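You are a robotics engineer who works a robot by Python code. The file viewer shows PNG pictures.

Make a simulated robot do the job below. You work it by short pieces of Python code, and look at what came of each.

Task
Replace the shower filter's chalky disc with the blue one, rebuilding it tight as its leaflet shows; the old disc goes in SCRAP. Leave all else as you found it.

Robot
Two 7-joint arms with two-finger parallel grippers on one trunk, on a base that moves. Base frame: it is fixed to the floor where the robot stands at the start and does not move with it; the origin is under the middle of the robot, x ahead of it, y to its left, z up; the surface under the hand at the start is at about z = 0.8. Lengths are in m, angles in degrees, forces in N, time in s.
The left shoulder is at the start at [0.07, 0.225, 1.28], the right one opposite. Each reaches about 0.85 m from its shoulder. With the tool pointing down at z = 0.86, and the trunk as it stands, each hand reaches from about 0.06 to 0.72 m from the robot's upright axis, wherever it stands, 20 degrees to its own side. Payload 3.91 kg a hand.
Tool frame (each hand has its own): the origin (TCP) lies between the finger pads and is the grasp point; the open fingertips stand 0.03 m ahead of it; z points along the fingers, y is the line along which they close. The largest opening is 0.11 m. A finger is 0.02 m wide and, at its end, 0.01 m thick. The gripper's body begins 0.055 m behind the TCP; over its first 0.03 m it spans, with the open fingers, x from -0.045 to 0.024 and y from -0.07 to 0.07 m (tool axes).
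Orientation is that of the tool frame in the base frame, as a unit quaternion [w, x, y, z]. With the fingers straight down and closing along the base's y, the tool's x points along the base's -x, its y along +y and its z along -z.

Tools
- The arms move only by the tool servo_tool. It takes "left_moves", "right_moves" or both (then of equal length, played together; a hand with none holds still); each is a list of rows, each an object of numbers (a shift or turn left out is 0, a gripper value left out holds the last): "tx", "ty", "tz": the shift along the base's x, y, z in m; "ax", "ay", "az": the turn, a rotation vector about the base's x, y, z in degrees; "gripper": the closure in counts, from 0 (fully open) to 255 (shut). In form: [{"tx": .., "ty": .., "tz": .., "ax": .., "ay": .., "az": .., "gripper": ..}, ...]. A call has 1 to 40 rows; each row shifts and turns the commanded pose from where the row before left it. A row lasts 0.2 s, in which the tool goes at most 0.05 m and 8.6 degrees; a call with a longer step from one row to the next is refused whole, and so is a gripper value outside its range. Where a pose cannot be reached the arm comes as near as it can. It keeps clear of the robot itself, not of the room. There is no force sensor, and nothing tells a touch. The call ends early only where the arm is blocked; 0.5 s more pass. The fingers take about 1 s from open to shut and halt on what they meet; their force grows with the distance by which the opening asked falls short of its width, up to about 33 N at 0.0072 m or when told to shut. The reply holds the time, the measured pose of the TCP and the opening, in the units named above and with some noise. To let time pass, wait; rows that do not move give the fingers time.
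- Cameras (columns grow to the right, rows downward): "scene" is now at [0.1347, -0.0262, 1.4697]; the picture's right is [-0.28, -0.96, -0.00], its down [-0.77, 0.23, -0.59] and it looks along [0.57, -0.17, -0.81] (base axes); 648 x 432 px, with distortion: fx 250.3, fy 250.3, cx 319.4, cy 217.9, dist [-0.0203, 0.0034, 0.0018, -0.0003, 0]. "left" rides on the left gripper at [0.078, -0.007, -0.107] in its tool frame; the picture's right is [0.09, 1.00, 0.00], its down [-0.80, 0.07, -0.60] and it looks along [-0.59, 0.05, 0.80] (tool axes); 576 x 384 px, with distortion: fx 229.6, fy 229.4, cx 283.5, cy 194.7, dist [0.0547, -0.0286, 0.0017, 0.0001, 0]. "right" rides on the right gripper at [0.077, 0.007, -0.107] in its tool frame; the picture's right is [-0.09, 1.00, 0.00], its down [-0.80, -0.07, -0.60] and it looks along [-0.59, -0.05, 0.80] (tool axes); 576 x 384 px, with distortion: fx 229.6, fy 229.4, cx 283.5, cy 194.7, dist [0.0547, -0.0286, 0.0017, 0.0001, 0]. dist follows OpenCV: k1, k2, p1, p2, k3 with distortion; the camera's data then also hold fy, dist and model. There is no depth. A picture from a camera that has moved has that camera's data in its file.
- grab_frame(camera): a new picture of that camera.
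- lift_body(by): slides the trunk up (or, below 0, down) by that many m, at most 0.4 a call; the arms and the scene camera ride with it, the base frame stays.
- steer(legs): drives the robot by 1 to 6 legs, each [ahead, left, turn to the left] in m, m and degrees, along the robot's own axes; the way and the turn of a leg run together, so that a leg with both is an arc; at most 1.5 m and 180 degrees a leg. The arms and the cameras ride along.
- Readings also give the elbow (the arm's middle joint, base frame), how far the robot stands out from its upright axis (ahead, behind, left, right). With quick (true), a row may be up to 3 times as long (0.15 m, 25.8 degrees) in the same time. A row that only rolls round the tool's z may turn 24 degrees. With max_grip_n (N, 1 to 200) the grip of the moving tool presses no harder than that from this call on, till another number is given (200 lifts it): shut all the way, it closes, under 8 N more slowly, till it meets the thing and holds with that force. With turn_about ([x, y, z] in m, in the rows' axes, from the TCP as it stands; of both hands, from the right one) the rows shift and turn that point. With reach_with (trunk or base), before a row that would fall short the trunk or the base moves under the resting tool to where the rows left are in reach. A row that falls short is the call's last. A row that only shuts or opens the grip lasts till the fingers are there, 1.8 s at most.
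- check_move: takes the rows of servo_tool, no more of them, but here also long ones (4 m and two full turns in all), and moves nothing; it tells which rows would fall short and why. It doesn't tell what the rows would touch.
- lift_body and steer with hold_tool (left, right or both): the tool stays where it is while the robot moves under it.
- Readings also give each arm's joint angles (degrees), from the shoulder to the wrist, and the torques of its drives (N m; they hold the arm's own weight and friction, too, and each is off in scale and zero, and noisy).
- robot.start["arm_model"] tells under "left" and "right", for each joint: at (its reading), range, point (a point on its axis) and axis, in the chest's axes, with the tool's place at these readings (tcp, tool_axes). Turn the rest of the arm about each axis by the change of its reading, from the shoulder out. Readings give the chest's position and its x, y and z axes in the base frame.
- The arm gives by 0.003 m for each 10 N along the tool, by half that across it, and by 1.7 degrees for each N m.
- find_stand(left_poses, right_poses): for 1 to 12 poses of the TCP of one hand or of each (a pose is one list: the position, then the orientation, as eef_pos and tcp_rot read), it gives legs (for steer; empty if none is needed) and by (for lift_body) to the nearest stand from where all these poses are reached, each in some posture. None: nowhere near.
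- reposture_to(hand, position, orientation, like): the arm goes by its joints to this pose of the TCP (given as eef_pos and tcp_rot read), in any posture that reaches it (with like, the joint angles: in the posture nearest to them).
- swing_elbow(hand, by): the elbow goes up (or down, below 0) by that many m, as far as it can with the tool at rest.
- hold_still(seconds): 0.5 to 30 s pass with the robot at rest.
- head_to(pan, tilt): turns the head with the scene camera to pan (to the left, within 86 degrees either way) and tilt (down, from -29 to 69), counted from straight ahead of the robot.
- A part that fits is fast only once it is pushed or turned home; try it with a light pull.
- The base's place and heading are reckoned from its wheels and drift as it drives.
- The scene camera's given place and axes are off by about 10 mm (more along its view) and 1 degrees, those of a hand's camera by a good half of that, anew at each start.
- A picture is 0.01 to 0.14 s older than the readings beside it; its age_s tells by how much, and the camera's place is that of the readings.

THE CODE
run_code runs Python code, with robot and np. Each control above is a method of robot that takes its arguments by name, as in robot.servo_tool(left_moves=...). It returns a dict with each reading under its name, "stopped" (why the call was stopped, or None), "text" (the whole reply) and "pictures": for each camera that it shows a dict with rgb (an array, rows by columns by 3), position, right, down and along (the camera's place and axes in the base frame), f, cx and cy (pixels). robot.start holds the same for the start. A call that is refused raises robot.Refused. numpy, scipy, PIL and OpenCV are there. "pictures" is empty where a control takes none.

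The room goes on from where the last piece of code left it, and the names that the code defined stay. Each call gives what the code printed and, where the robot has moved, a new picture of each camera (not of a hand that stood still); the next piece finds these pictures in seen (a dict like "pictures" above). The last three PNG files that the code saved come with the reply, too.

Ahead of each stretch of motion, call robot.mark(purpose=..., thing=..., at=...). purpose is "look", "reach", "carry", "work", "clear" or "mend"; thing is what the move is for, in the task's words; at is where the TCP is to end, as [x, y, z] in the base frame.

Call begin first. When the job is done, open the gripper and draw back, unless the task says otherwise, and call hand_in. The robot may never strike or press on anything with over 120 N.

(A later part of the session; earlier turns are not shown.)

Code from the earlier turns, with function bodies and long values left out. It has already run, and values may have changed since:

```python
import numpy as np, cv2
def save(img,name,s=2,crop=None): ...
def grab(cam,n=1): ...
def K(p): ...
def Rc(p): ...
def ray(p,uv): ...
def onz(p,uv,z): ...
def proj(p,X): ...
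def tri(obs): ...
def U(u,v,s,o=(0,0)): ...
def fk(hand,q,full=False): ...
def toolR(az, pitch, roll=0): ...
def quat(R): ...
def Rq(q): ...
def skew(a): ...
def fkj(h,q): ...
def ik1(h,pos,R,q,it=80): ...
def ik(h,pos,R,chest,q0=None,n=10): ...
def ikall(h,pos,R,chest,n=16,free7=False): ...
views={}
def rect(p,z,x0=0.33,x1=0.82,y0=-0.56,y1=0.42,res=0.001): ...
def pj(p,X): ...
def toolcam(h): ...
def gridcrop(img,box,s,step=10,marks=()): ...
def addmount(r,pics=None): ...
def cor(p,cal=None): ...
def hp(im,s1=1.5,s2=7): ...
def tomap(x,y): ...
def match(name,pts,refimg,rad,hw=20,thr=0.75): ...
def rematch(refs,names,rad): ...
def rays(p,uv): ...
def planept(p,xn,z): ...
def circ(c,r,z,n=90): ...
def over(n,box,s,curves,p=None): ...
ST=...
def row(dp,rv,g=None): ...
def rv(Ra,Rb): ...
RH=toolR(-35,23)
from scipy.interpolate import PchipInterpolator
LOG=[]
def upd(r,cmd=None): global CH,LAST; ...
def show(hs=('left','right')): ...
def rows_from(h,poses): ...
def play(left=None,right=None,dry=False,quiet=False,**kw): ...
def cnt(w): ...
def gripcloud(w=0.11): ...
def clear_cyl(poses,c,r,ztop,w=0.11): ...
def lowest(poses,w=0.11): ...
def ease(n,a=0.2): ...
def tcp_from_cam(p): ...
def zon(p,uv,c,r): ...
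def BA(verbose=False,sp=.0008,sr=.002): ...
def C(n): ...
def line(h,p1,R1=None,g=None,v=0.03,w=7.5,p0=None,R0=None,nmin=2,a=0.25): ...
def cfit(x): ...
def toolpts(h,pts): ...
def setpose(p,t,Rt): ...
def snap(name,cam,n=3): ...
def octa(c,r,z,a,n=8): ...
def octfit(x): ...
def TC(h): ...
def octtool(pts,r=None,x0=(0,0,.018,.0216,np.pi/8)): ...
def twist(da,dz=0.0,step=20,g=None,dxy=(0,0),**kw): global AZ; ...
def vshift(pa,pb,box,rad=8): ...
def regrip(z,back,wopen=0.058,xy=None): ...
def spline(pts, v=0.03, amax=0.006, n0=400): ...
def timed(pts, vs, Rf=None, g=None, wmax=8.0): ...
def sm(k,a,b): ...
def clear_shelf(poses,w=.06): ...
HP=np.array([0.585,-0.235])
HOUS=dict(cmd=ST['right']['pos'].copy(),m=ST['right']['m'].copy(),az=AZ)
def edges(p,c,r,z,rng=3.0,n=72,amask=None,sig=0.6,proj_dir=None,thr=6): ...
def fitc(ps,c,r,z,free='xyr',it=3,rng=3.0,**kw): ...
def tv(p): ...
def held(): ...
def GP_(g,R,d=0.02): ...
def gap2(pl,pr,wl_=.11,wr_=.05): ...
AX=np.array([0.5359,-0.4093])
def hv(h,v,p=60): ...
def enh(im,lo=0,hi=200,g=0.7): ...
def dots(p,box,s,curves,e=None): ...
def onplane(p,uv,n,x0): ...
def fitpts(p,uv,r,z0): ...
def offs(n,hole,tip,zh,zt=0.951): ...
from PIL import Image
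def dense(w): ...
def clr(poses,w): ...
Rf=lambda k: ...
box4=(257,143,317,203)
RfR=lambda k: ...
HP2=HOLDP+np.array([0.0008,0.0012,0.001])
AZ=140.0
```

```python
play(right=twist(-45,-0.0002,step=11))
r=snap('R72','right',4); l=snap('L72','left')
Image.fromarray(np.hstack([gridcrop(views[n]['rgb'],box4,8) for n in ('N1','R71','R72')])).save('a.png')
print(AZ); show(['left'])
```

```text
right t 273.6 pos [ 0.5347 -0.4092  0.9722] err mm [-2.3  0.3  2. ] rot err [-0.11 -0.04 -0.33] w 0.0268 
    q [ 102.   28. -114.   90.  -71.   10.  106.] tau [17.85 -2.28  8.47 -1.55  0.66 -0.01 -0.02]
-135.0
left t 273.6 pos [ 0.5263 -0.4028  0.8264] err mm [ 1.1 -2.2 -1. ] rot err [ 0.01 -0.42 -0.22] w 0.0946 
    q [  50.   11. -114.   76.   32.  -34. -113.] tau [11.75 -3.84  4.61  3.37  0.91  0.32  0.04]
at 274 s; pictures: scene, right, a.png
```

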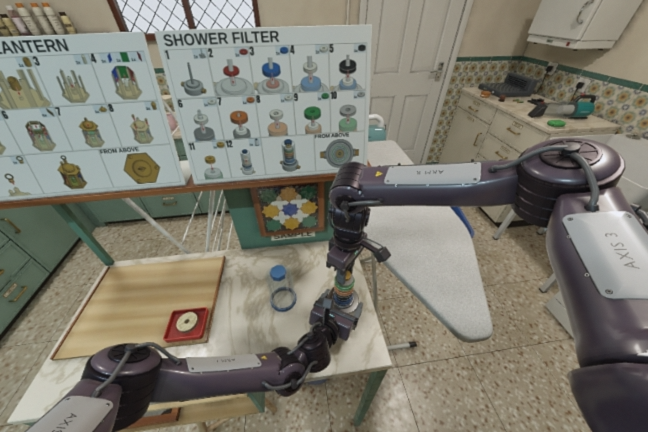

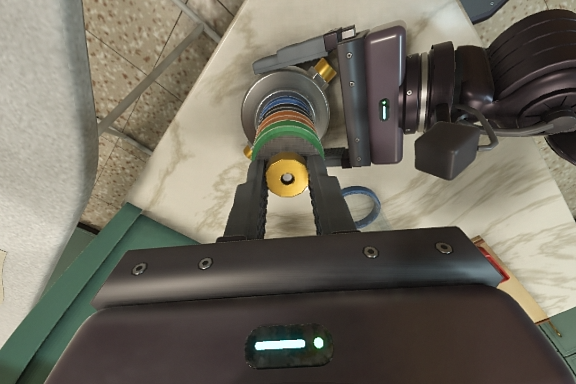

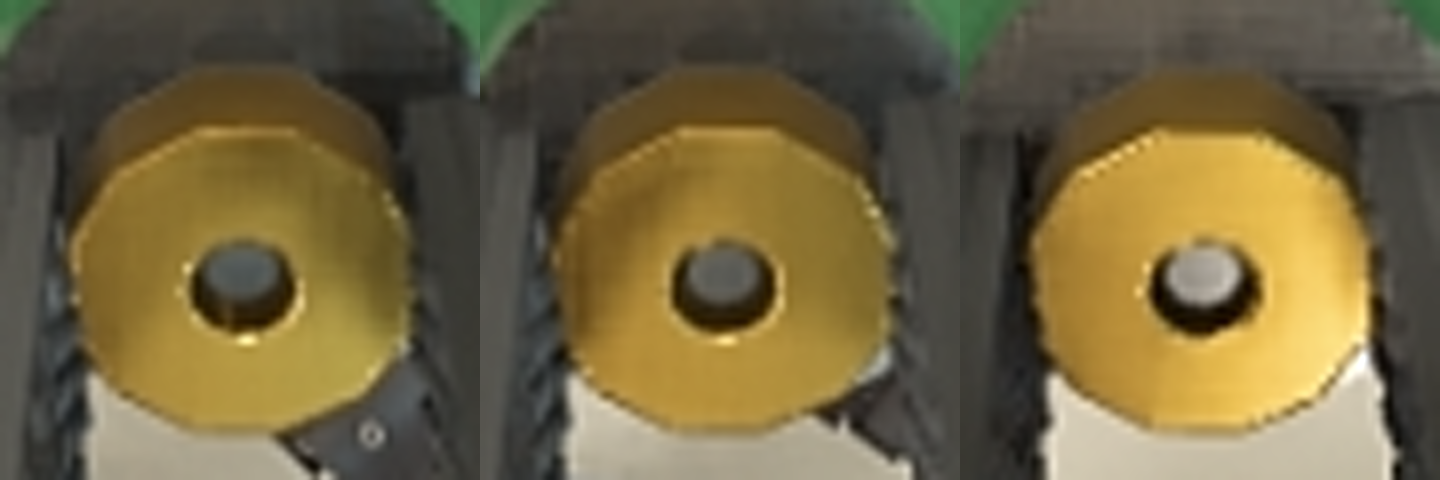

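```python
play(right=twist(-55,-0.0002,step=12))
r=snap('R73','right',5); l=snap('L73','left')
Image.fromarray(np.hstack([gridcrop(views[n]['rgb'],box4,8) for n in ('N0','R67','R73')])).save('a.png')
print(AZ); show(['left'])
```

```text
right t 275.2 pos [ 0.5359 -0.4091  0.9713] err mm [-1.1  0.4  1.3] rot err [-0.21  0.25 -0.44] w 0.0268 
    q [  97.   29. -109.   88.  -75.    6.  159.] tau [19.45 -2.    9.76 -1.55  1.24 -0.24 -0.03]
-190.0
left t 275.2 pos [ 0.5264 -0.4028  0.8265] err mm [ 1.2 -2.2 -0.9] rot err [-0.02 -0.31 -0.15] w 0.0946 
    q [  50.   11. -114.   75.   32.  -33. -113.] tau [11.39 -3.63  4.6   4.03  0.76  0.36 -0.13]
at 275 s; pictures: scene, right, a.png
```

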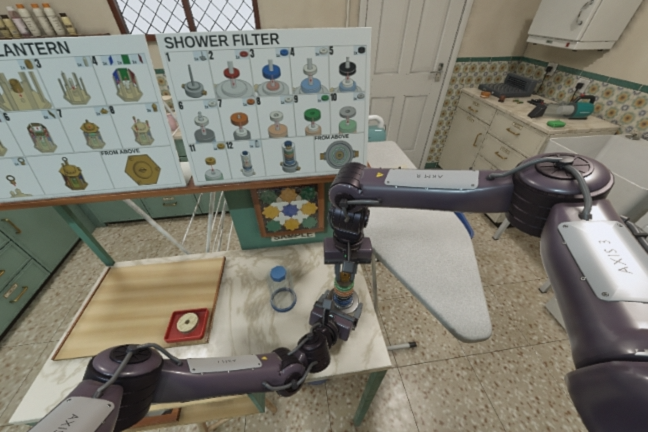

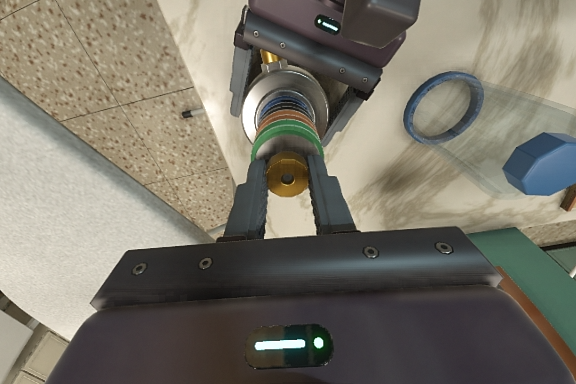

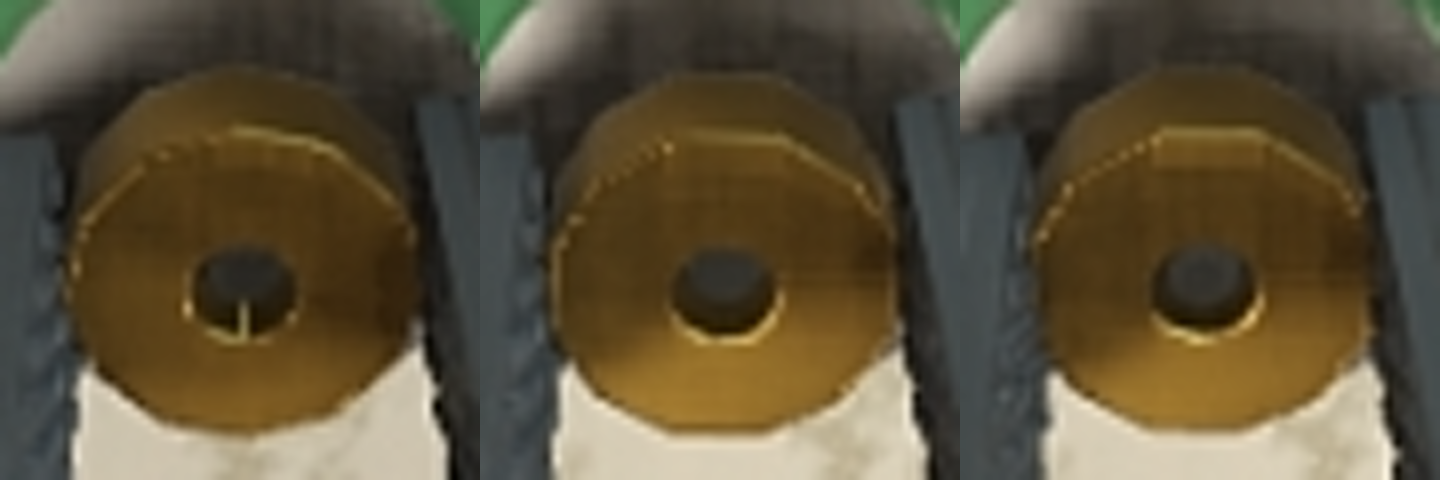

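```python
names=['N0','N1','N2','N3','N4','R62','R63','R64','R65','R66','R67','R68','R69','R70','R71','R72','R73']
from scipy.ndimage import map_coordinates
ims=[]
for n in names:
    im=gridcrop(views[n]['rgb'],(276,168,298,190),12).astype(np.float32)
    g=im[...,2]; lo,hi=np.percentile(g[70:200,60:200],[2,98])
    o=np.clip((im-lo)/(hi-lo+1e-6)*200+20,0,255).astype(np.uint8).copy()
    cv2.putText(o,n,(3,18),cv2.FONT_HERSHEY_SIMPLEX,.6,(255,0,0),2); ims.append(o)
while len(ims)%6: ims.append(np.zeros_like(ims[0]))
Image.fromarray(np.vstack([np.hstack(ims[i:i+6]) for i in range(0,len(ims),6)])).save('a.png')
for n in names:
    im=views[n]['rgb'].astype(float)
    v=np.arange(170,190,.1); pr_=np.mean([map_coordinates(im[...,2],[v,np.full_like(v,u)],order=3) for u in (285.5,286.0,288.0,288.5)],axis=0)
    d=np.gradient(pr_,.1); m=(v>176)&(v<183); i=np.argmin(np.where(m,d,0))
    v2=np.arange(190,202,.1); p2=np.mean([map_coordinates(im[...,2],[v2,np.full_like(v2,u)],order=3) for u in (285,286,287,288,289)],axis=0); j=np.argmax(np.abs(np.gradient(p2)))
    print(n,'tip edge',v[i].round(2),'nut edge',v2[j].round(2),'diff',(v2[j]-v[i]).round(2),'camz',views[n]['position'][2].round(4))
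```

```text
N0 tip edge 180.5 nut edge 197.0 diff 16.5 camz 1.0783
N1 tip edge 179.7 nut edge 197.0 diff 17.3 camz 1.0785
N2 tip edge 179.4 nut edge 195.6 diff 16.2 camz 1.0788
N3 tip edge 178.7 nut edge 195.7 diff 17.0 camz 1.08
N4 tip edge 178.5 nut edge 196.5 diff 18.0 camz 1.0803
R62 tip edge 183.0 nut edge 197.5 diff 14.5 camz 1.0814
R63 tip edge 180.4 nut edge 199.4 diff 19.0 camz 1.0816
R64 tip edge 181.3 nut edge 198.6 diff 17.3 camz 1.0794
R65 tip edge 179.4 nut edge 197.4 diff 18.0 camz 1.0802
R66 tip edge 179.8 nut edge 197.4 diff 17.6 camz 1.0804
R67 tip edge 183.0 nut edge 196.8 diff 13.8 camz 1.0796
R68 tip edge 179.6 nut edge 197.3 diff 17.7 camz 1.0789
R69 tip edge 180.3 nut edge 196.3 diff 16.0 camz 1.0797
R70 tip edge 180.3 nut edge 196.3 diff 16.0 camz 1.0792
R71 tip edge 180.4 nut edge 197.0 diff 16.6 camz 1.079
R72 tip edge 180.5 nut edge 197.1 diff 16.6 camz 1.0787
R73 tip edge 182.2 nut edge 196.6 diff 14.4 camz 1.0786
at 275 s; pictures: a.png
```

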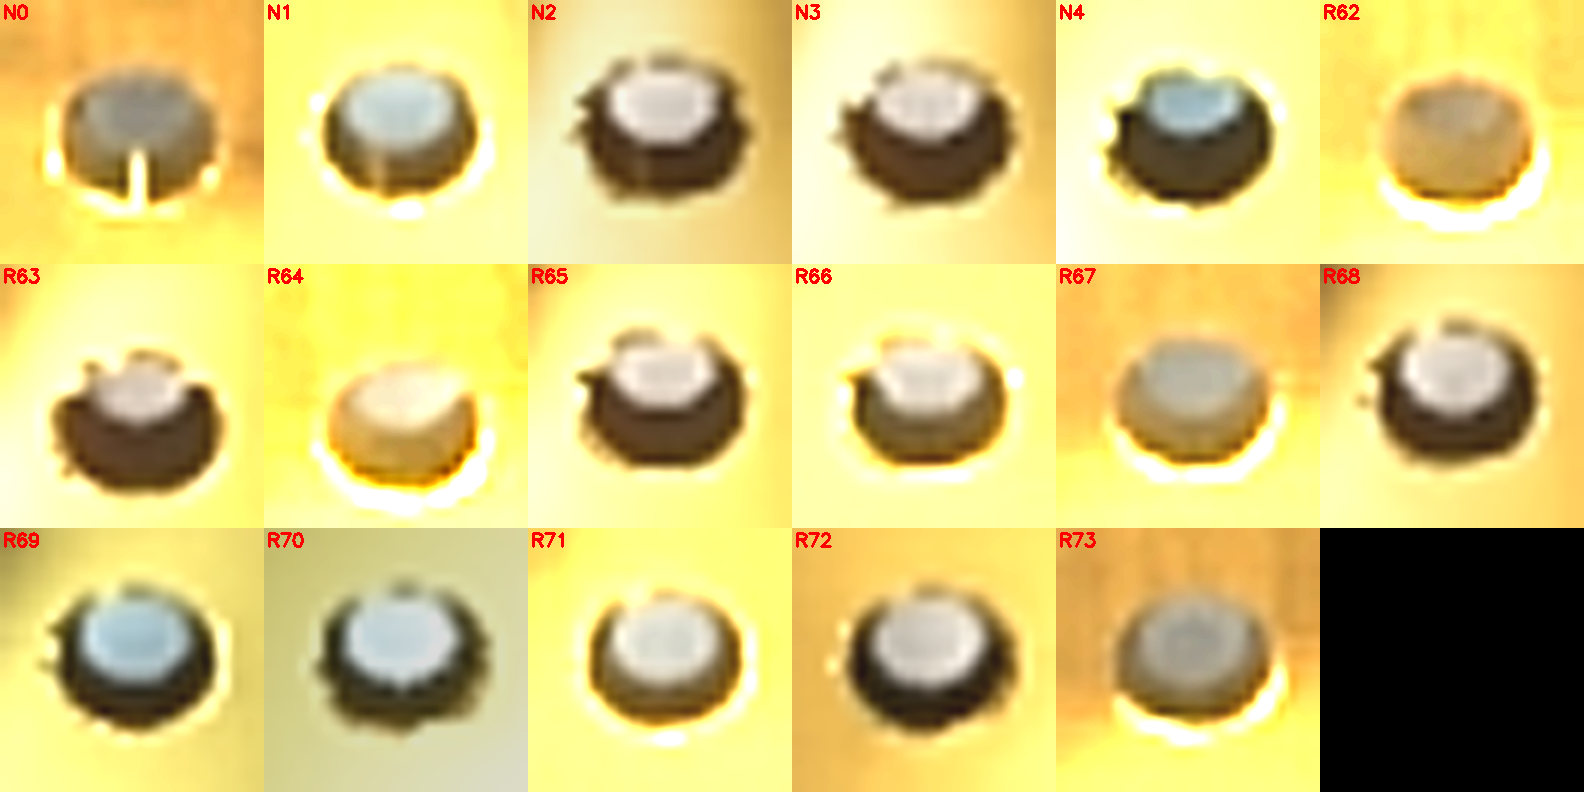

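```python
play(right=regrip(0.9708,300,0.042,xy=(0.5370,-0.4095)))
r0=snap('R74','right',3)
def tight(): return ST['right']['tau'][6]>0.12 or abs(rv(ST['right']['R'],ST['right']['mR'])[2])>0.9 or abs(ST['right']['w']-w0)>0.0006
w0=ST['right']['w']
for k in range(4):
    play(right=twist(-70,-0.0002,step=14))
    if tight(): break
r=snap('R75','right',4); l=snap('L75','left')
Image.fromarray(np.hstack([gridcrop(views[n]['rgb'],box4,8) for n in ('N1','R74','R75')])).save('a.png')
print(AZ); show(['left'])
```

```text
right t 280.5 pos [ 0.5364 -0.4091  0.9718] err mm [-0.6  0.4  1. ] rot err [-0.03  0.16 -0.21] w 0.0289 
    q [ 109.   24. -127.   92.  -61.   17. -134.] tau [18.61 -1.29  7.01 -3.56  0.47 -0.44 -0.05]
right t 282.3 pos [ 0.5364 -0.4091  0.9716] err mm [-0.6  0.4  1. ] rot err [ 0.14  0.29 -0.38] w 0.0289 
    q [ 101.   28. -115.   90.  -71.   10.  -69.] tau [20.07 -1.18  9.02 -2.88  0.59 -0.51 -0.03]
right t 284.0 pos [ 0.5364 -0.4092  0.9713] err mm [-0.6  0.3  0.9] rot err [ 0.25  0.05 -0.38] w 0.0289 
    q [ 100.   29. -113.   90.  -72.    9.    1.] tau [18.41 -1.28  8.63 -1.55  0.67 -0.14 -0.01]
right t 285.7 pos [ 0.5342 -0.4087  0.9713] err mm [-2.8  0.8  1.1] rot err [-0.16  0.01  0.34] w 0.0289 
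    q [ 101.   28. -114.   90.  -72.    9.   70.] tau [19.51 -1.45  9.23 -2.22  0.63  0.07  0.36]
-100.0
left t 285.7 pos [ 0.5264 -0.4028  0.8264] err mm [ 1.2 -2.2 -1. ] rot err [ 0.01 -0.42 -0.22] w 0.0946 
    q [  50.   11. -114.   75.   33.  -33. -113.] tau [11.98 -4.04  4.18  3.64  0.76  0.2   0.04]
at 286 s; pictures: scene, right, a.png
```

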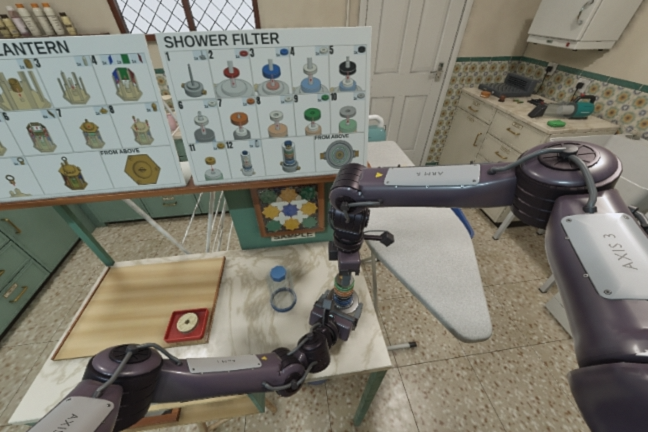

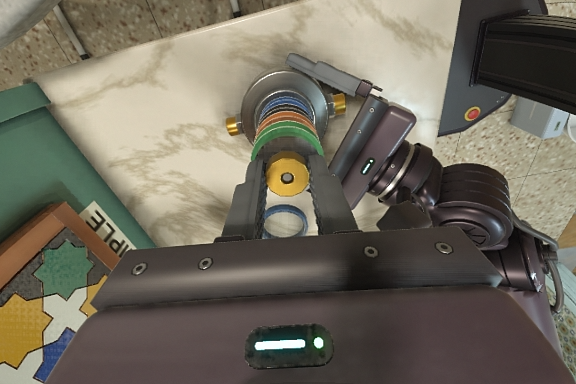

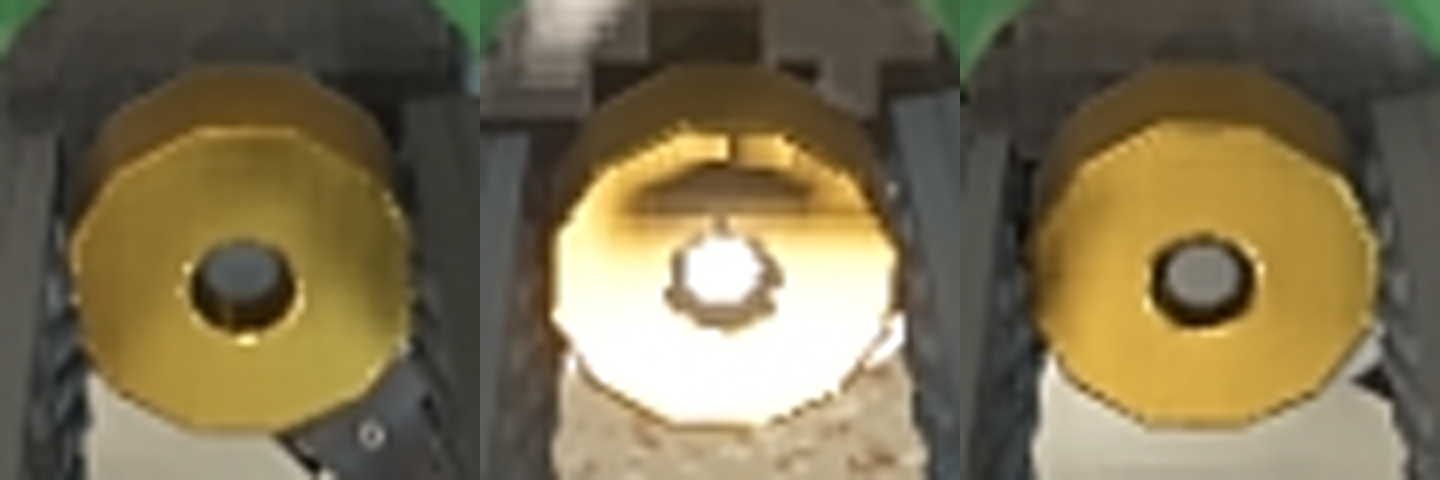

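```python
play(right=twist(-15,0,step=5))
r=snap('R76','right',4); l=snap('L76','left')
Image.fromarray(np.hstack([gridcrop(views[n]['rgb'],box4,8) for n in ('R66','R75','R76')])).save('a.png')
print(AZ); show(['left']); print(vshift(views['L57'],l,(225,20,380,230)), vshift(views['L57'],l,(20,10,200,100)))
```

```text
right t 286.8 pos [ 0.536  -0.4094  0.9717] err mm [-1.   0.1  1.5] rot err [-0.09  0.35  0.09] w 0.0286 
    q [ 102.   28. -116.   90.  -70.   11.   86.] tau [20.25 -0.24  8.38 -3.09  0.33 -0.5   0.06]
-115.0
left t 286.8 pos [ 0.5264 -0.4027  0.8264] err mm [ 1.2 -2.1 -1. ] rot err [-0.02 -0.41 -0.37] w 0.0946 
    q [  50.   11. -114.   76.   32.  -34. -113.] tau [11.57 -3.22  5.03  3.65  0.95  0.15  0.14]
(np.float64(0.33), np.float64(-1.33), 0.98) (np.float64(-0.33), np.float64(0.67), 1.0)
at 287 s; pictures: scene, right, a.png
```

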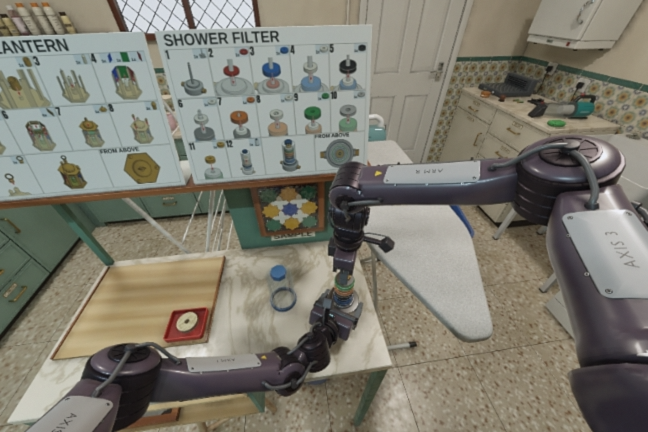

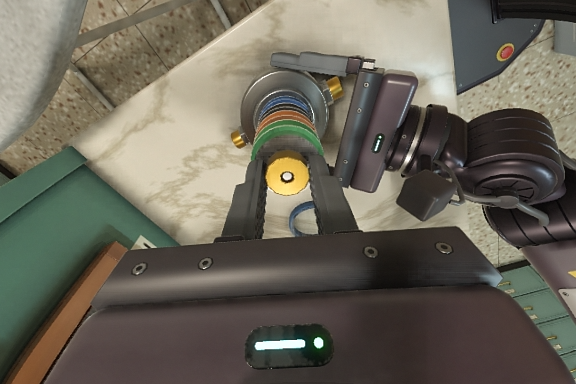

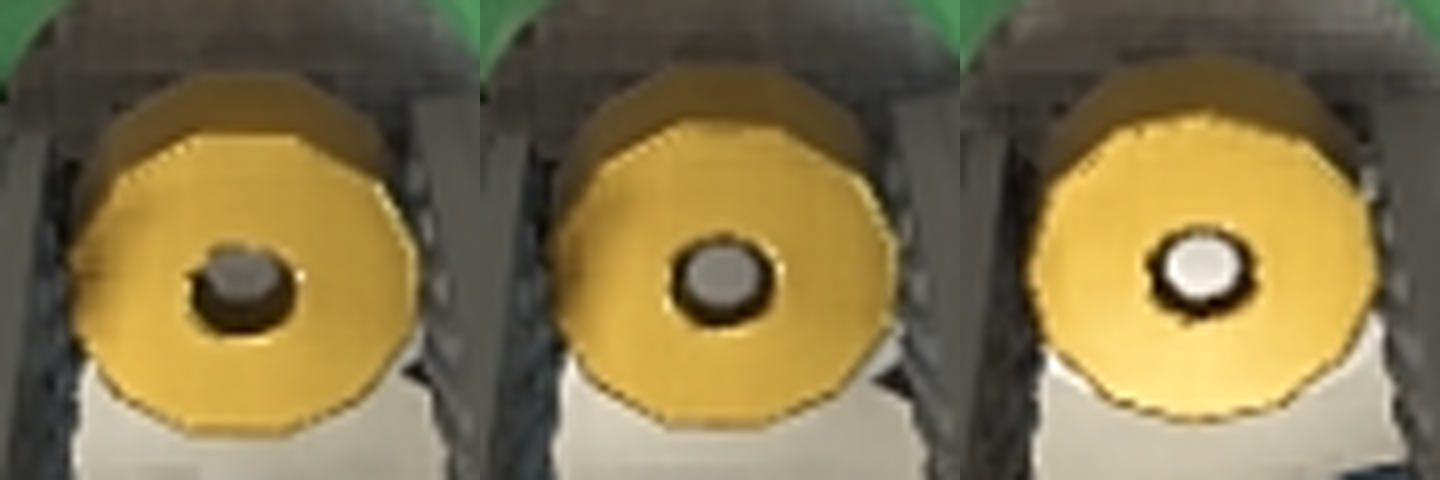

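```python
play(right=twist(-22,0,step=6))
r=snap('R77','right',4)
Image.fromarray(np.hstack([gridcrop(views[n]['rgb'],box4,8) for n in ('R75','R76','R77')])).save('a.png')
print(AZ); show(['left'])
```

```text
right t 288.3 pos [ 0.5362 -0.4094  0.9721] err mm [-0.8  0.1  1.9] rot err [0.21 0.08 0.54] w 0.0272 
    q [ 101.   29. -114.   90.  -71.   10.  107.] tau [20.06 -0.48  8.27 -2.08  0.07 -0.23  0.46]
-137.0
left t 288.3 pos [ 0.5264 -0.4026  0.8263] err mm [ 1.2 -2.  -1.1] rot err [-0.07 -0.46 -0.55] w 0.0946 
    q [  50.   11. -114.   75.   32.  -33. -113.] tau [12.18 -2.81  4.    4.13  0.84  0.03  0.05]
at 288 s; pictures: scene, right, a.png
```

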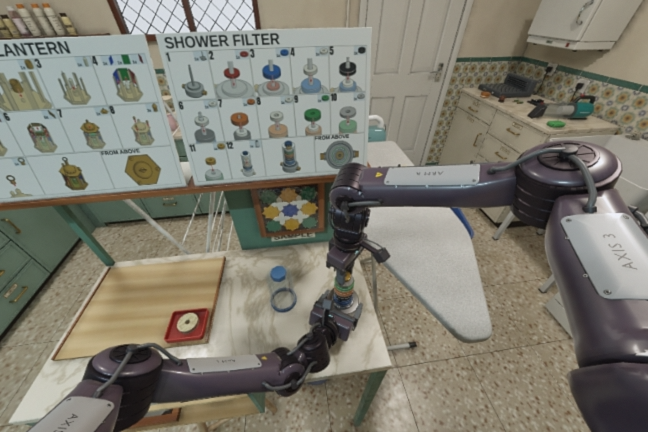

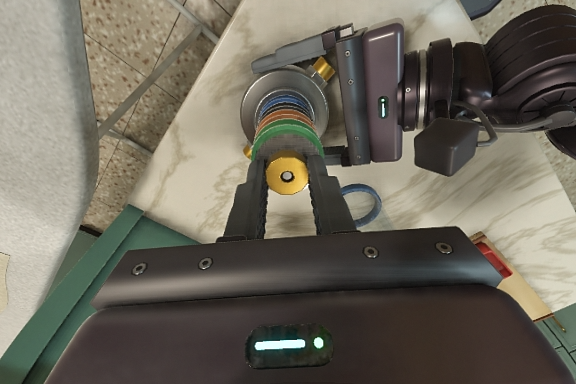

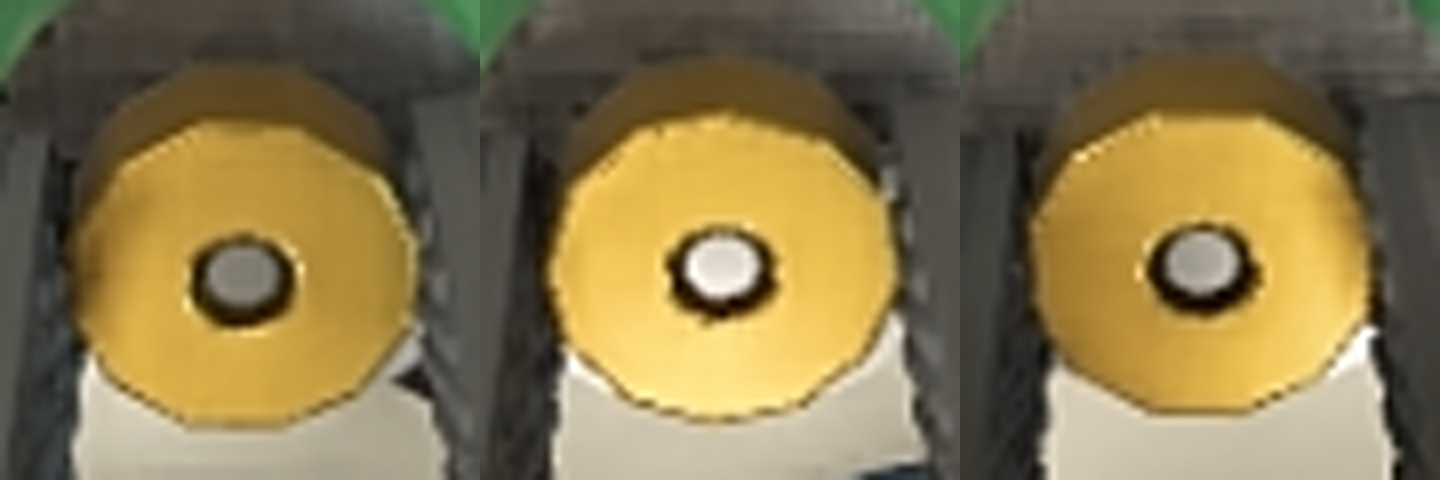

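```python
l=snap('L77','left',5)
bx=(200,0,430,240)
Image.fromarray(np.hstack([gridcrop(views[n]['rgb'],bx,3) for n in ('L16','L77')])).save('a.png')
from scipy.signal import find_peaks
for n in ('L15','L16','L57','L73','L77'):
    im=views[n]['rgb'].astype(float); v=np.arange(2,236,.1); out=[]
    pr_=np.mean([map_coordinates(im.min(2),[v,u+ (v-110)*(-0.09)],order=3) for u in (300,302,304,306,308)],axis=0)
    pk,_=find_peaks(pr_,prominence=14); print(n,views[n]['position'].round(4),v[pk].round(1))
    p=C(n); res=[]
    for vv in v[pk]:
        o,d=ray(p,np.array([304+(vv-110)*(-0.09),vv])); a=d[:2]@d[:2]; b=2*d[:2]@(o[:2]-AX[:2]); c=((o[:2]-AX[:2])**2).sum()-.026**2; D=b*b-4*a*c
        res.append((o+d*(-b-np.sqrt(D))/(2*a))[2] if D>0 else np.nan)
    print('    z',np.round(res,4))
```

```text
L15 [ 0.4731 -0.357   0.9389] [  7.1  62.4 105.4 133.7 157.9 174.9 204.2 229.7]
    z [0.915  0.9044 0.8925 0.8819 0.8701 0.8597 0.8351 0.8021]
L16 [ 0.4727 -0.3577  0.9386] [  7.   62.4 105.3 133.7 157.9 175.  204.1 229.9]
    z [0.9148 0.9041 0.8924 0.8817 0.8699 0.8594 0.8349 0.8013]
L57 [ 0.4735 -0.3576  0.9388] [ 13.3  67.4 109.6 137.1 160.9 177.5 192.6 204.9 229.5]
    z [0.9139 0.9032 0.8912 0.8806 0.8687 0.8581 0.8463 0.8345 0.8022]
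L73 [ 0.4738 -0.3574  0.9391] [  8.3  64.4 107.3 135.9 159.7 177.  204.9 229.6]
    z [0.9152 0.9044 0.8926 0.8818 0.8701 0.8593 0.8357 0.8038]
L77 [ 0.4736 -0.3571  0.9393] [  8.4  64.3 107.2 135.7 159.7 176.9 192.1 204.9 229.1]
    z [0.9154 0.9047 0.8928 0.8821 0.8702 0.8595 0.8478 0.8358 0.8047]
at 288 s; pictures: a.png
```

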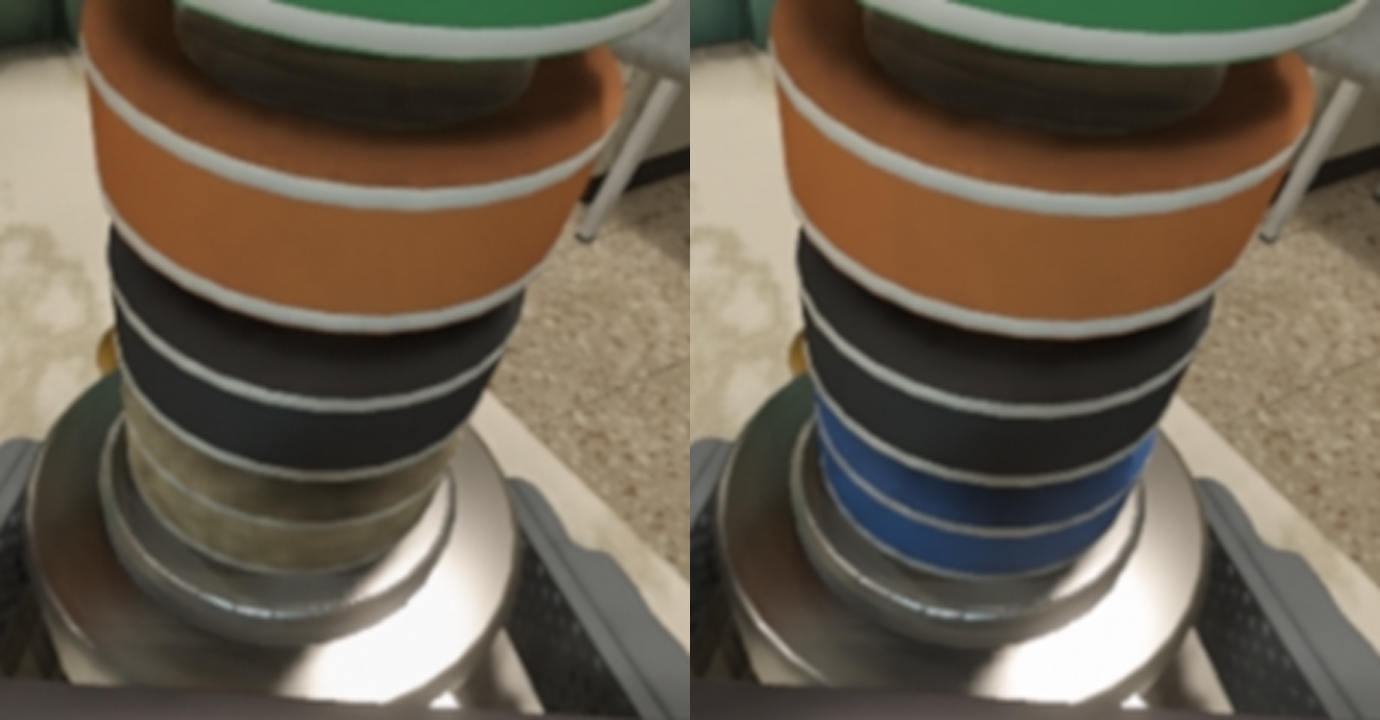

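```python
print(HOUS, HP)
for n in ['R13','R14','R15','R16','R17']:
    print(n, views[n]['position'].round(4), (np.degrees(np.arctan2(*views[n]['right'][[1,0]]))+95.2).round(1))
Image.fromarray(np.vstack([np.hstack([views['R14']['rgb'],views['R15']['rgb']]),np.hstack([views['R16']['rgb'],views['R17']['rgb']])])).save('a.png')
def octa(c,z,a0,r=0.0235):
    t=np.radians(a0+45*np.arange(9)); V=np.c_[c[0]+r*np.cos(t),c[1]+r*np.sin(t),np.full(9,z)]
    return np.vstack([V[i]+(V[i+1]-V[i])*s for i in range(8) for s in np.linspace(0,1,8,endpoint=False)])
Image.fromarray(np.hstack([over('R73',(486,115,576,215),7,[octa(HP,0.943,190+22.5)]),over('R69',(0,120,90,220),7,[octa(HP,0.943,190+22.5)])])).save('b.png')
for e in LOG:
    if abs(e['right_eef_pos'][0]-.585)<.01 and abs(e['right_eef_pos'][1]+.235)<.01:
        print(e['time_s'],e['right_eef_pos'],e['right_grip_width'],e['right_joint angles'],e['right_joint torques'])
```

```text
{'cmd': array([ 0.585, -0.235,  0.958]), 'm': array([ 0.5858, -0.2336,  0.9604]), 'az': 190.0} [ 0.585 -0.235]
R13 [ 0.4711 -0.447   1.1249] 214.9
R14 [ 0.4714 -0.4483  1.1556] 214.9
R15 [ 0.4702 -0.4466  1.2556] 214.9
R16 [ 0.5101 -0.2426  1.0697] 190.3
R17 [ 0.4586 -0.4024  1.1214] 180.0
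56.7 [0.5855, -0.236, 0.9651] 0.0 [97.3, -7.9, -118.6, 53.0, -69.8, 23.2, 148.3] [19.89, 0.23, 4.97, -2.76, 0.04, -0.02, -0.06]
70.8 [0.5869, -0.2354, 0.9627] 0.0424 [98.6, -8.5, -121.5, 53.9, -67.1, 25.8, 145.1] [20.41, 0.46, 4.99, -3.34, 0.02, 0.06, -0.09]
71.5 [0.5858, -0.2336, 0.9604] 0.0424 [98.3, -8.5, -121.5, 53.9, -67.0, 25.6, 145.2] [19.16, 0.51, 4.98, -2.85, 0.2, 0.02, -0.05]
72.4 [0.586, -0.235, 0.9595] 0.0626 [98.4, -8.3, -121.4, 54.3, -67.0, 25.5, 145.3] [19.6, -0.35, 4.39, -3.58, -0.01, 0.12, -0.15]
at 288 s; pictures: a.png, b.png
```

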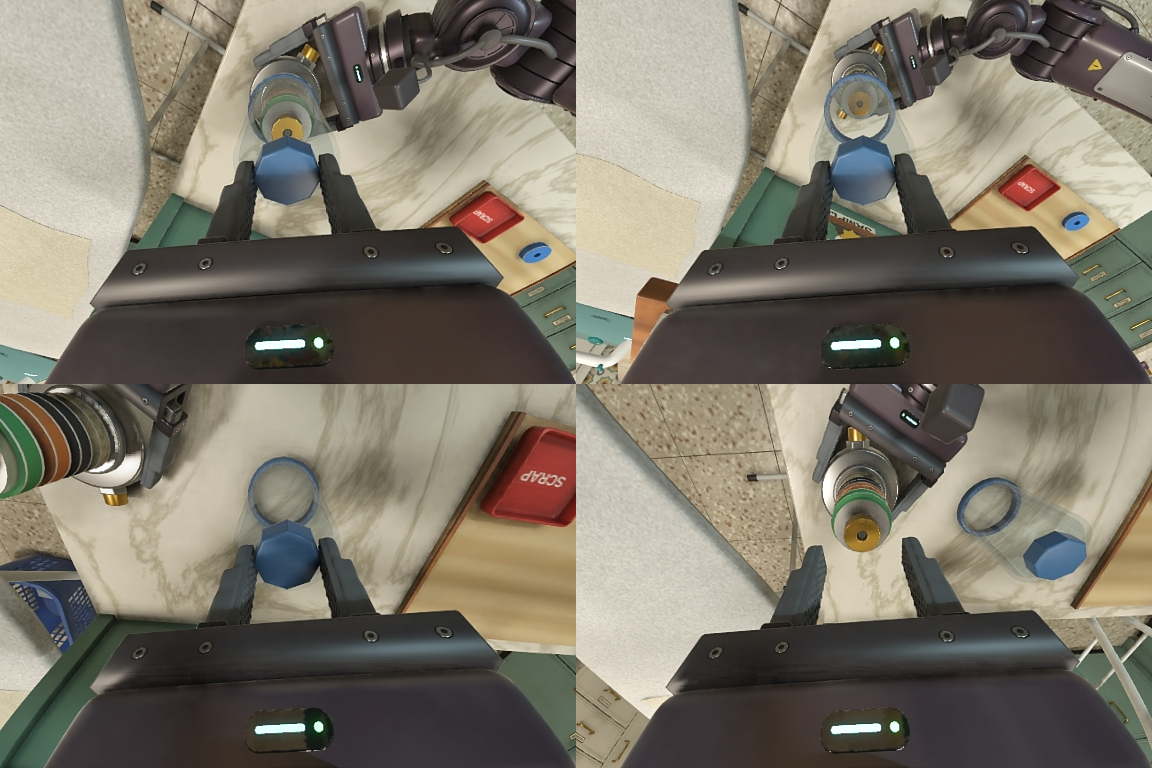

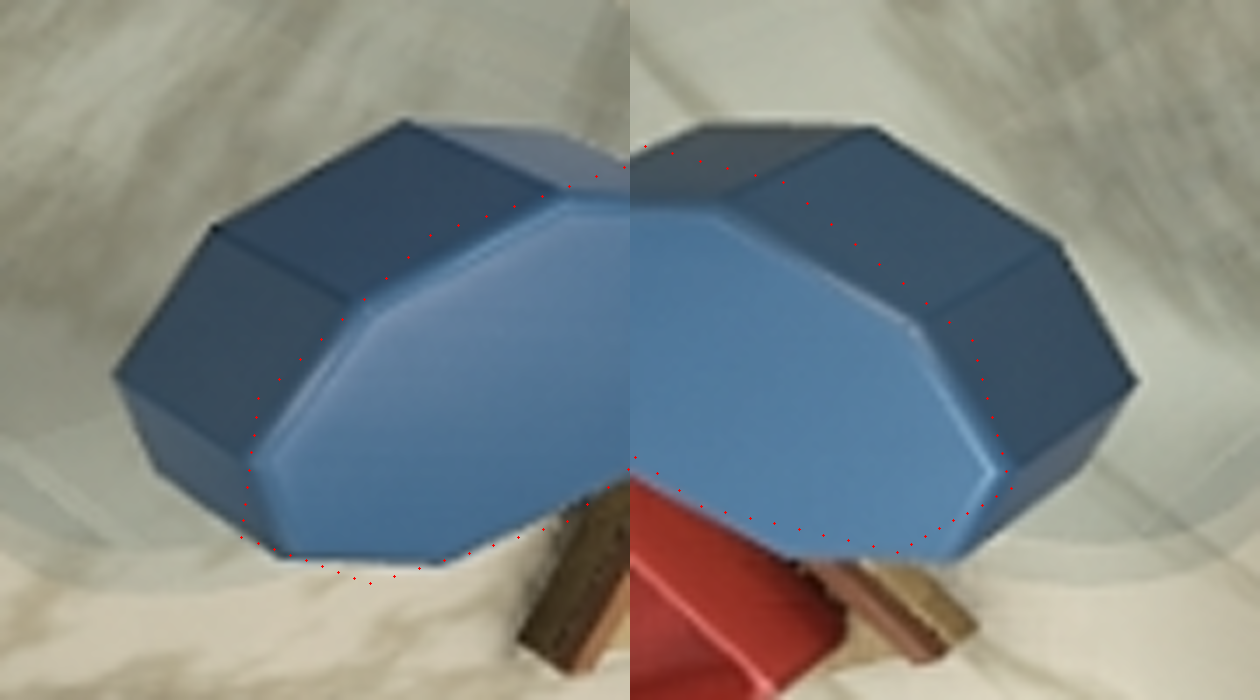

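```python
p0=ST['right']['pos'].copy(); HG=np.array([0.5853,-0.2348,0.9575])
kk=[0,5,12,19,25,29,34]
P=np.array([p0,[0.535,-0.405,0.992],[0.530,-0.358,0.996],[0.535,-0.292,0.994],[0.567,-0.246,0.991],[0.5853,-0.2348,0.981],HG])
f=PchipInterpolator(kk,P)
azs=-137+237*np.clip(np.interp(np.arange(1,35),[0,1,2,27,28,29,30],[0,.015,.045,.94,.972,.992,1]),0,1)
print(np.diff(np.r_[-137,azs]).max())
PR=[(f(k+1),toolR(azs[k],90)) for k in range(34)]
print('shelf',clear_shelf(PR,.062).round(3))
print('gap',gap2([(HP2,RH)],PR,.095,.062).round(3))
print('knob',clear_cyl(PR,HP,.0235,.944,.062).round(3))
print('nut',clear_cyl(PR,AX[:2],.016,.953,.062).round(3))
play(right=PR,dry=True)
```

```text
8.484600000000029
shelf [0.079 0.077 0.078 0.08  0.085 0.091 0.088 0.086 0.074 0.063 0.054 0.047 0.041 0.038 0.037 0.038 0.038 0.035 0.035 0.035 0.036 0.037 0.041 0.046
 0.054 0.056 0.055 0.05  0.048 0.047 0.047 0.047 0.047 0.047]
gap [0.009 0.013 0.012 0.012 0.009 0.009 0.009 0.008 0.007 0.005 0.004 0.006 0.006 0.006 0.006 0.008 0.014 0.023 0.034 0.047 0.062 0.078 0.087 0.089
 0.088 0.084 0.082 0.082 0.082 0.08  0.078 0.075 0.072 0.069]
knob [0.127 0.137 0.143 0.147 0.145 0.137 0.127 0.115 0.103 0.092 0.081 0.073 0.066 0.058 0.049 0.042 0.038 0.036 0.037 0.037 0.035 0.03  0.021 0.018
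 0.017 0.016 0.013 0.012 0.01  0.008 0.007 0.007 0.007 0.007]
nut [0.014 0.015 0.015 0.015 0.016 0.017 0.018 0.019 0.018 0.017 0.017 0.018 0.018 0.019 0.025 0.033 0.043 0.052 0.06  0.07  0.083 0.097 0.111 0.125
 0.138 0.144 0.144 0.139 0.134 0.13  0.127 0.124 0.122 0.119]
34 rows: every row is in reach
at 288 s; pictures: scene
```

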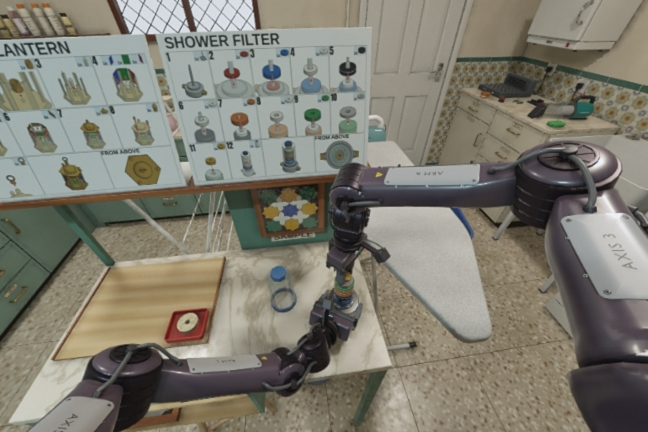

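```python
kk=[0,5,11,18,25,29,34]
P=np.array([p0,[0.537,-0.408,1.012],[0.535,-0.372,1.028],[0.536,-0.300,1.018],[0.566,-0.246,0.994],[0.5853,-0.2348,0.981],HG])
f=PchipInterpolator(kk,P)
PR=[(f(k+1),toolR(azs[k],90)) for k in range(34)]
a=clear_shelf(PR,.062); b=gap2([(HP2,RH)],PR,.095,.062); c=clear_cyl(PR,HP,.0235,.944,.062)
print(a.round(3),b.round(3),c.round(3),sep='\n')
assert a.min()>0.028 and b[3:].min()>0.015
robot.mark(purpose='reach',thing='clear housing',at=HG.tolist())
play(right=[(p0,ST['right']['R'],cnt(.046))]+[q+(cnt(.046 if i<3 else .062),) for i,q in enumerate(PR)])
AZ=100.0
r=snap('R78','right',4)
box7=(227,55,347,215)
Image.fromarray(np.hstack([gridcrop(views[n]['rgb'],box7,5) for n in ('R16','R78')])).save('a.png')
```

```text
[0.077 0.074 0.073 0.075 0.076 0.079 0.076 0.074 0.07  0.059 0.049 0.041 0.036 0.033 0.032 0.034 0.035 0.033 0.032 0.032 0.033 0.036 0.04  0.046
 0.055 0.056 0.056 0.05  0.048 0.047 0.047 0.047 0.047 0.047]
[0.013 0.014 0.014 0.018 0.022 0.026 0.029 0.032 0.034 0.036 0.036 0.036 0.035 0.034 0.031 0.03  0.031 0.035 0.043 0.053 0.066 0.081 0.094 0.093
 0.09  0.085 0.082 0.082 0.082 0.08  0.077 0.075 0.072 0.069]
[0.13  0.138 0.145 0.151 0.151 0.146 0.137 0.127 0.117 0.107 0.099 0.09  0.082 0.075 0.066 0.059 0.054 0.052 0.051 0.048 0.044 0.038 0.029 0.024
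 0.02  0.017 0.014 0.012 0.01  0.008 0.007 0.007 0.007 0.007]
right t 296.5 pos [ 0.5863 -0.2325  0.9583] err mm [1.  2.3 0.8] rot err [-0.18  0.15 -0.59] w 0.0621 
    q [ 100.  -10. -127.   55.  -62.   29. -120.] tau [18.79  1.02  3.68 -3.47 -0.19 -0.1  -0.01]
at 297 s; pictures: scene, right, a.png
```

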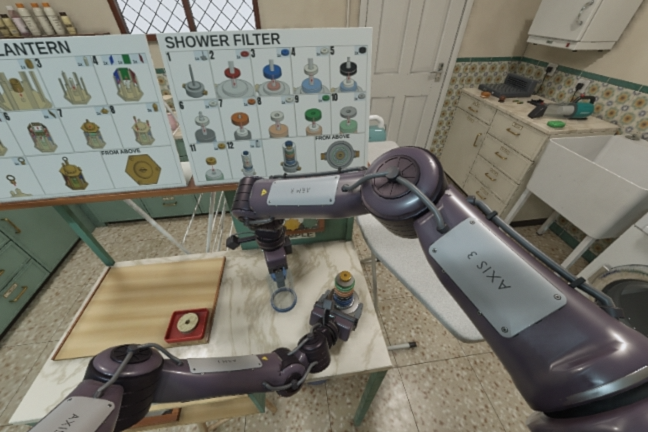

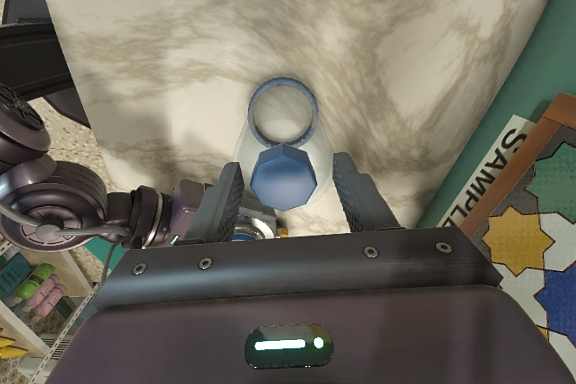

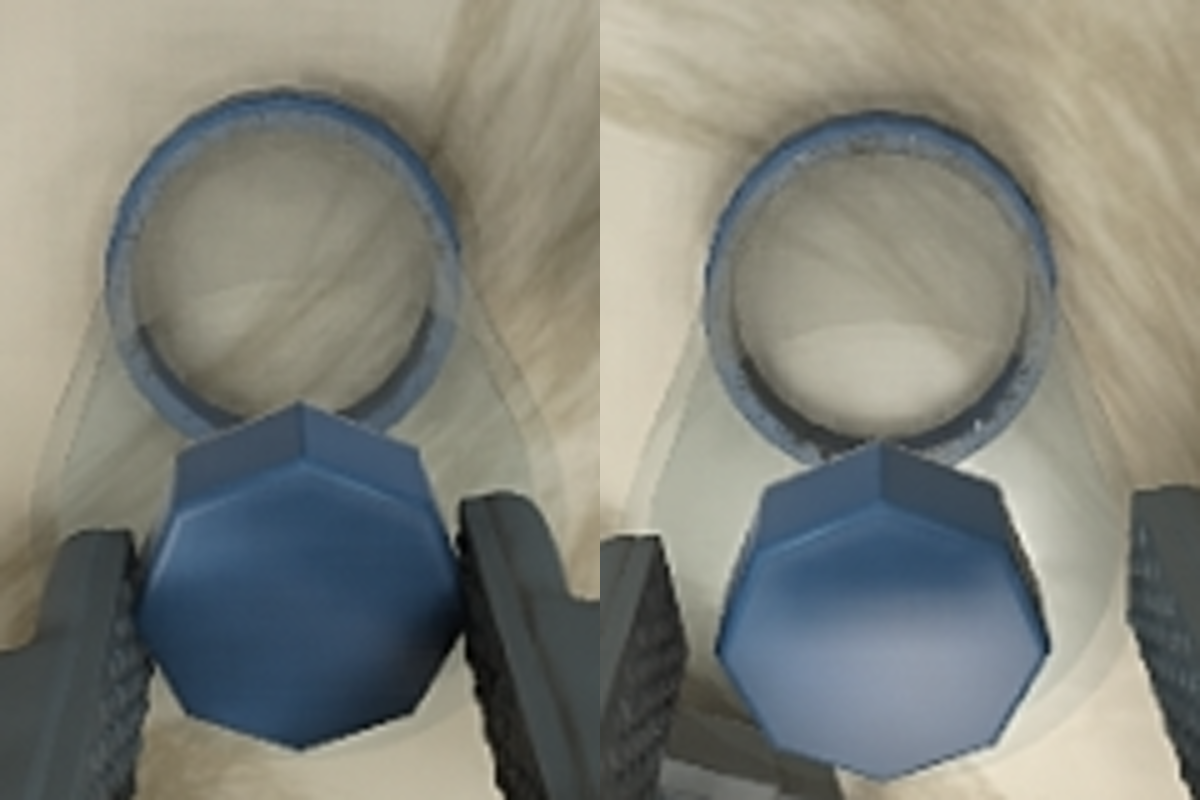

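```python
o=(227,55)
A=[U(u,v,5,o) for u,v in [(301,463),(421,505),(467,610),(413,714),(301,750),(189,714),(137,613),(178,508)]]
B=[U(u-600,v,5,o) for u,v in [(881,500),(1005,543),(1050,652),(996,746),(885,781),(771,748),(718,652),(757,546)]]
for n,pts in (('R16',A),('R78',B)):
    x,e=octtool(pts,x0=(0,0,.016,.0216,0)); print(n,x.round(4),round(e,2))
p=C('R78'); x,e,k=fitc([p],HP,0.0375,0.800,free='xyr',amask=(20,180),rng=3); print('ring',x.round(4),e,k)
p=C('R16'); x,e,k=fitc([p],HP,0.0375,0.800,free='xyr',amask=(110,270),rng=3); print('ring R16',x.round(4),e,k)
x,e=octtool(B,x0=(0,0,.016,.0216,0)); K=ST['right']['m']+ST['right']['mR']@x[:3]; print(K, ST['right']['m'])
```

```text
Traceback (most recent call last):
  File "code27", line 9, in octtool
    o=least_squares(f,x0,x_scale=[.001]*4+[.05]); return o.x,o.fun.std()
  File "code27", line 7, in f
    V=np.array([[x[0]+rr*np.cos(x[4]+k*np.pi/4),x[1]+rr*np.sin(x[4]+k*np.pi/4),x[2]] for k in range(8)]); uv=pj(TC('right'),V)
                                                                                                                ~~^^^^^^^^^
  File "code27", line 2, in TC
    def TC(h): return cor(toolcam(h))
                          ~~~~~~~^^^
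  File "code11", line 9, in toolcam
    p=dict(P[h]); p['position']=MOUNT[h][0]; p['right'],p['down'],p['along']=MOUNT[h][1].T; p['cam']=h; return p
           ~^^^
IndexError: only integers, slices (`:`), ellipsis (`...`), numpy.newaxis (`None`) and integer or boolean arrays are valid indices
at 297 s; pictures: none, as the robot has not moved
```

```python
P={'left':views['L77'],'right':views['R78'],'scene':views['S40']}
print(TC('right')['position'])
for n,pts in (('R16',A),('R78',B)):
    x,e=octtool(pts,x0=(0,0,.016,.0216,0)); print(n,x.round(4),round(e,2))
p=C('R78'); x,e,k=fitc([p],HP,0.0375,0.800,free='xyr',amask=(20,180),rng=3); print('ring',x.round(4),e,k)
p=C('R16'); x,e,k=fitc([p],HP,0.0375,0.800,free='xyr',amask=(110,270),rng=3); print('ring R16',x.round(4),e,k)
x,e=octtool(B,x0=(0,0,.016,.0216,0)); K=ST['right']['m']+ST['right']['mR']@x[:3]; print(K, ST['right']['m'])
```

```text
[ 0.0788  0.0041 -0.1079]
R16 [ 0.0001 -0.0002  0.0192  0.0216  0.0876] 0.58
R78 [-0.003  -0.0029  0.0157  0.0216  0.0895] 0.34
ring [ 0.5836 -0.2375  0.04    0.8   ] 0.1 70
ring R16 [ 0.5864 -0.2352  0.0399  0.8   ] 0.2 70
[ 0.5839 -0.236   0.9426] [ 0.5863 -0.2325  0.9583]
at 297 s; pictures: none, as the robot has not moved
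```

```python
R100=toolR(100,90)
HG2=HG+np.array([-0.0024,-0.0036,0])
play(right=[(HG+(HG2-HG)*.5,R100,cnt(.052)),(HG2,R100,cnt(.052))])
r=snap('R79','right',4)
Image.fromarray(np.hstack([gridcrop(views[n]['rgb'],box7,5) for n in ('R16','R79')])).save('a.png')
```

```text
right t 297.3 pos [ 0.5826 -0.2375  0.9585] err mm [-0.3  0.9  1. ] rot err [-0.25  0.06 -0.59] w 0.0522 
    q [ 101.   -9. -126.   57.  -62.   28. -120.] tau [18.47  0.    4.61 -3.61  0.12  0.18 -0.08]
at 297 s; pictures: scene, right, a.png
```

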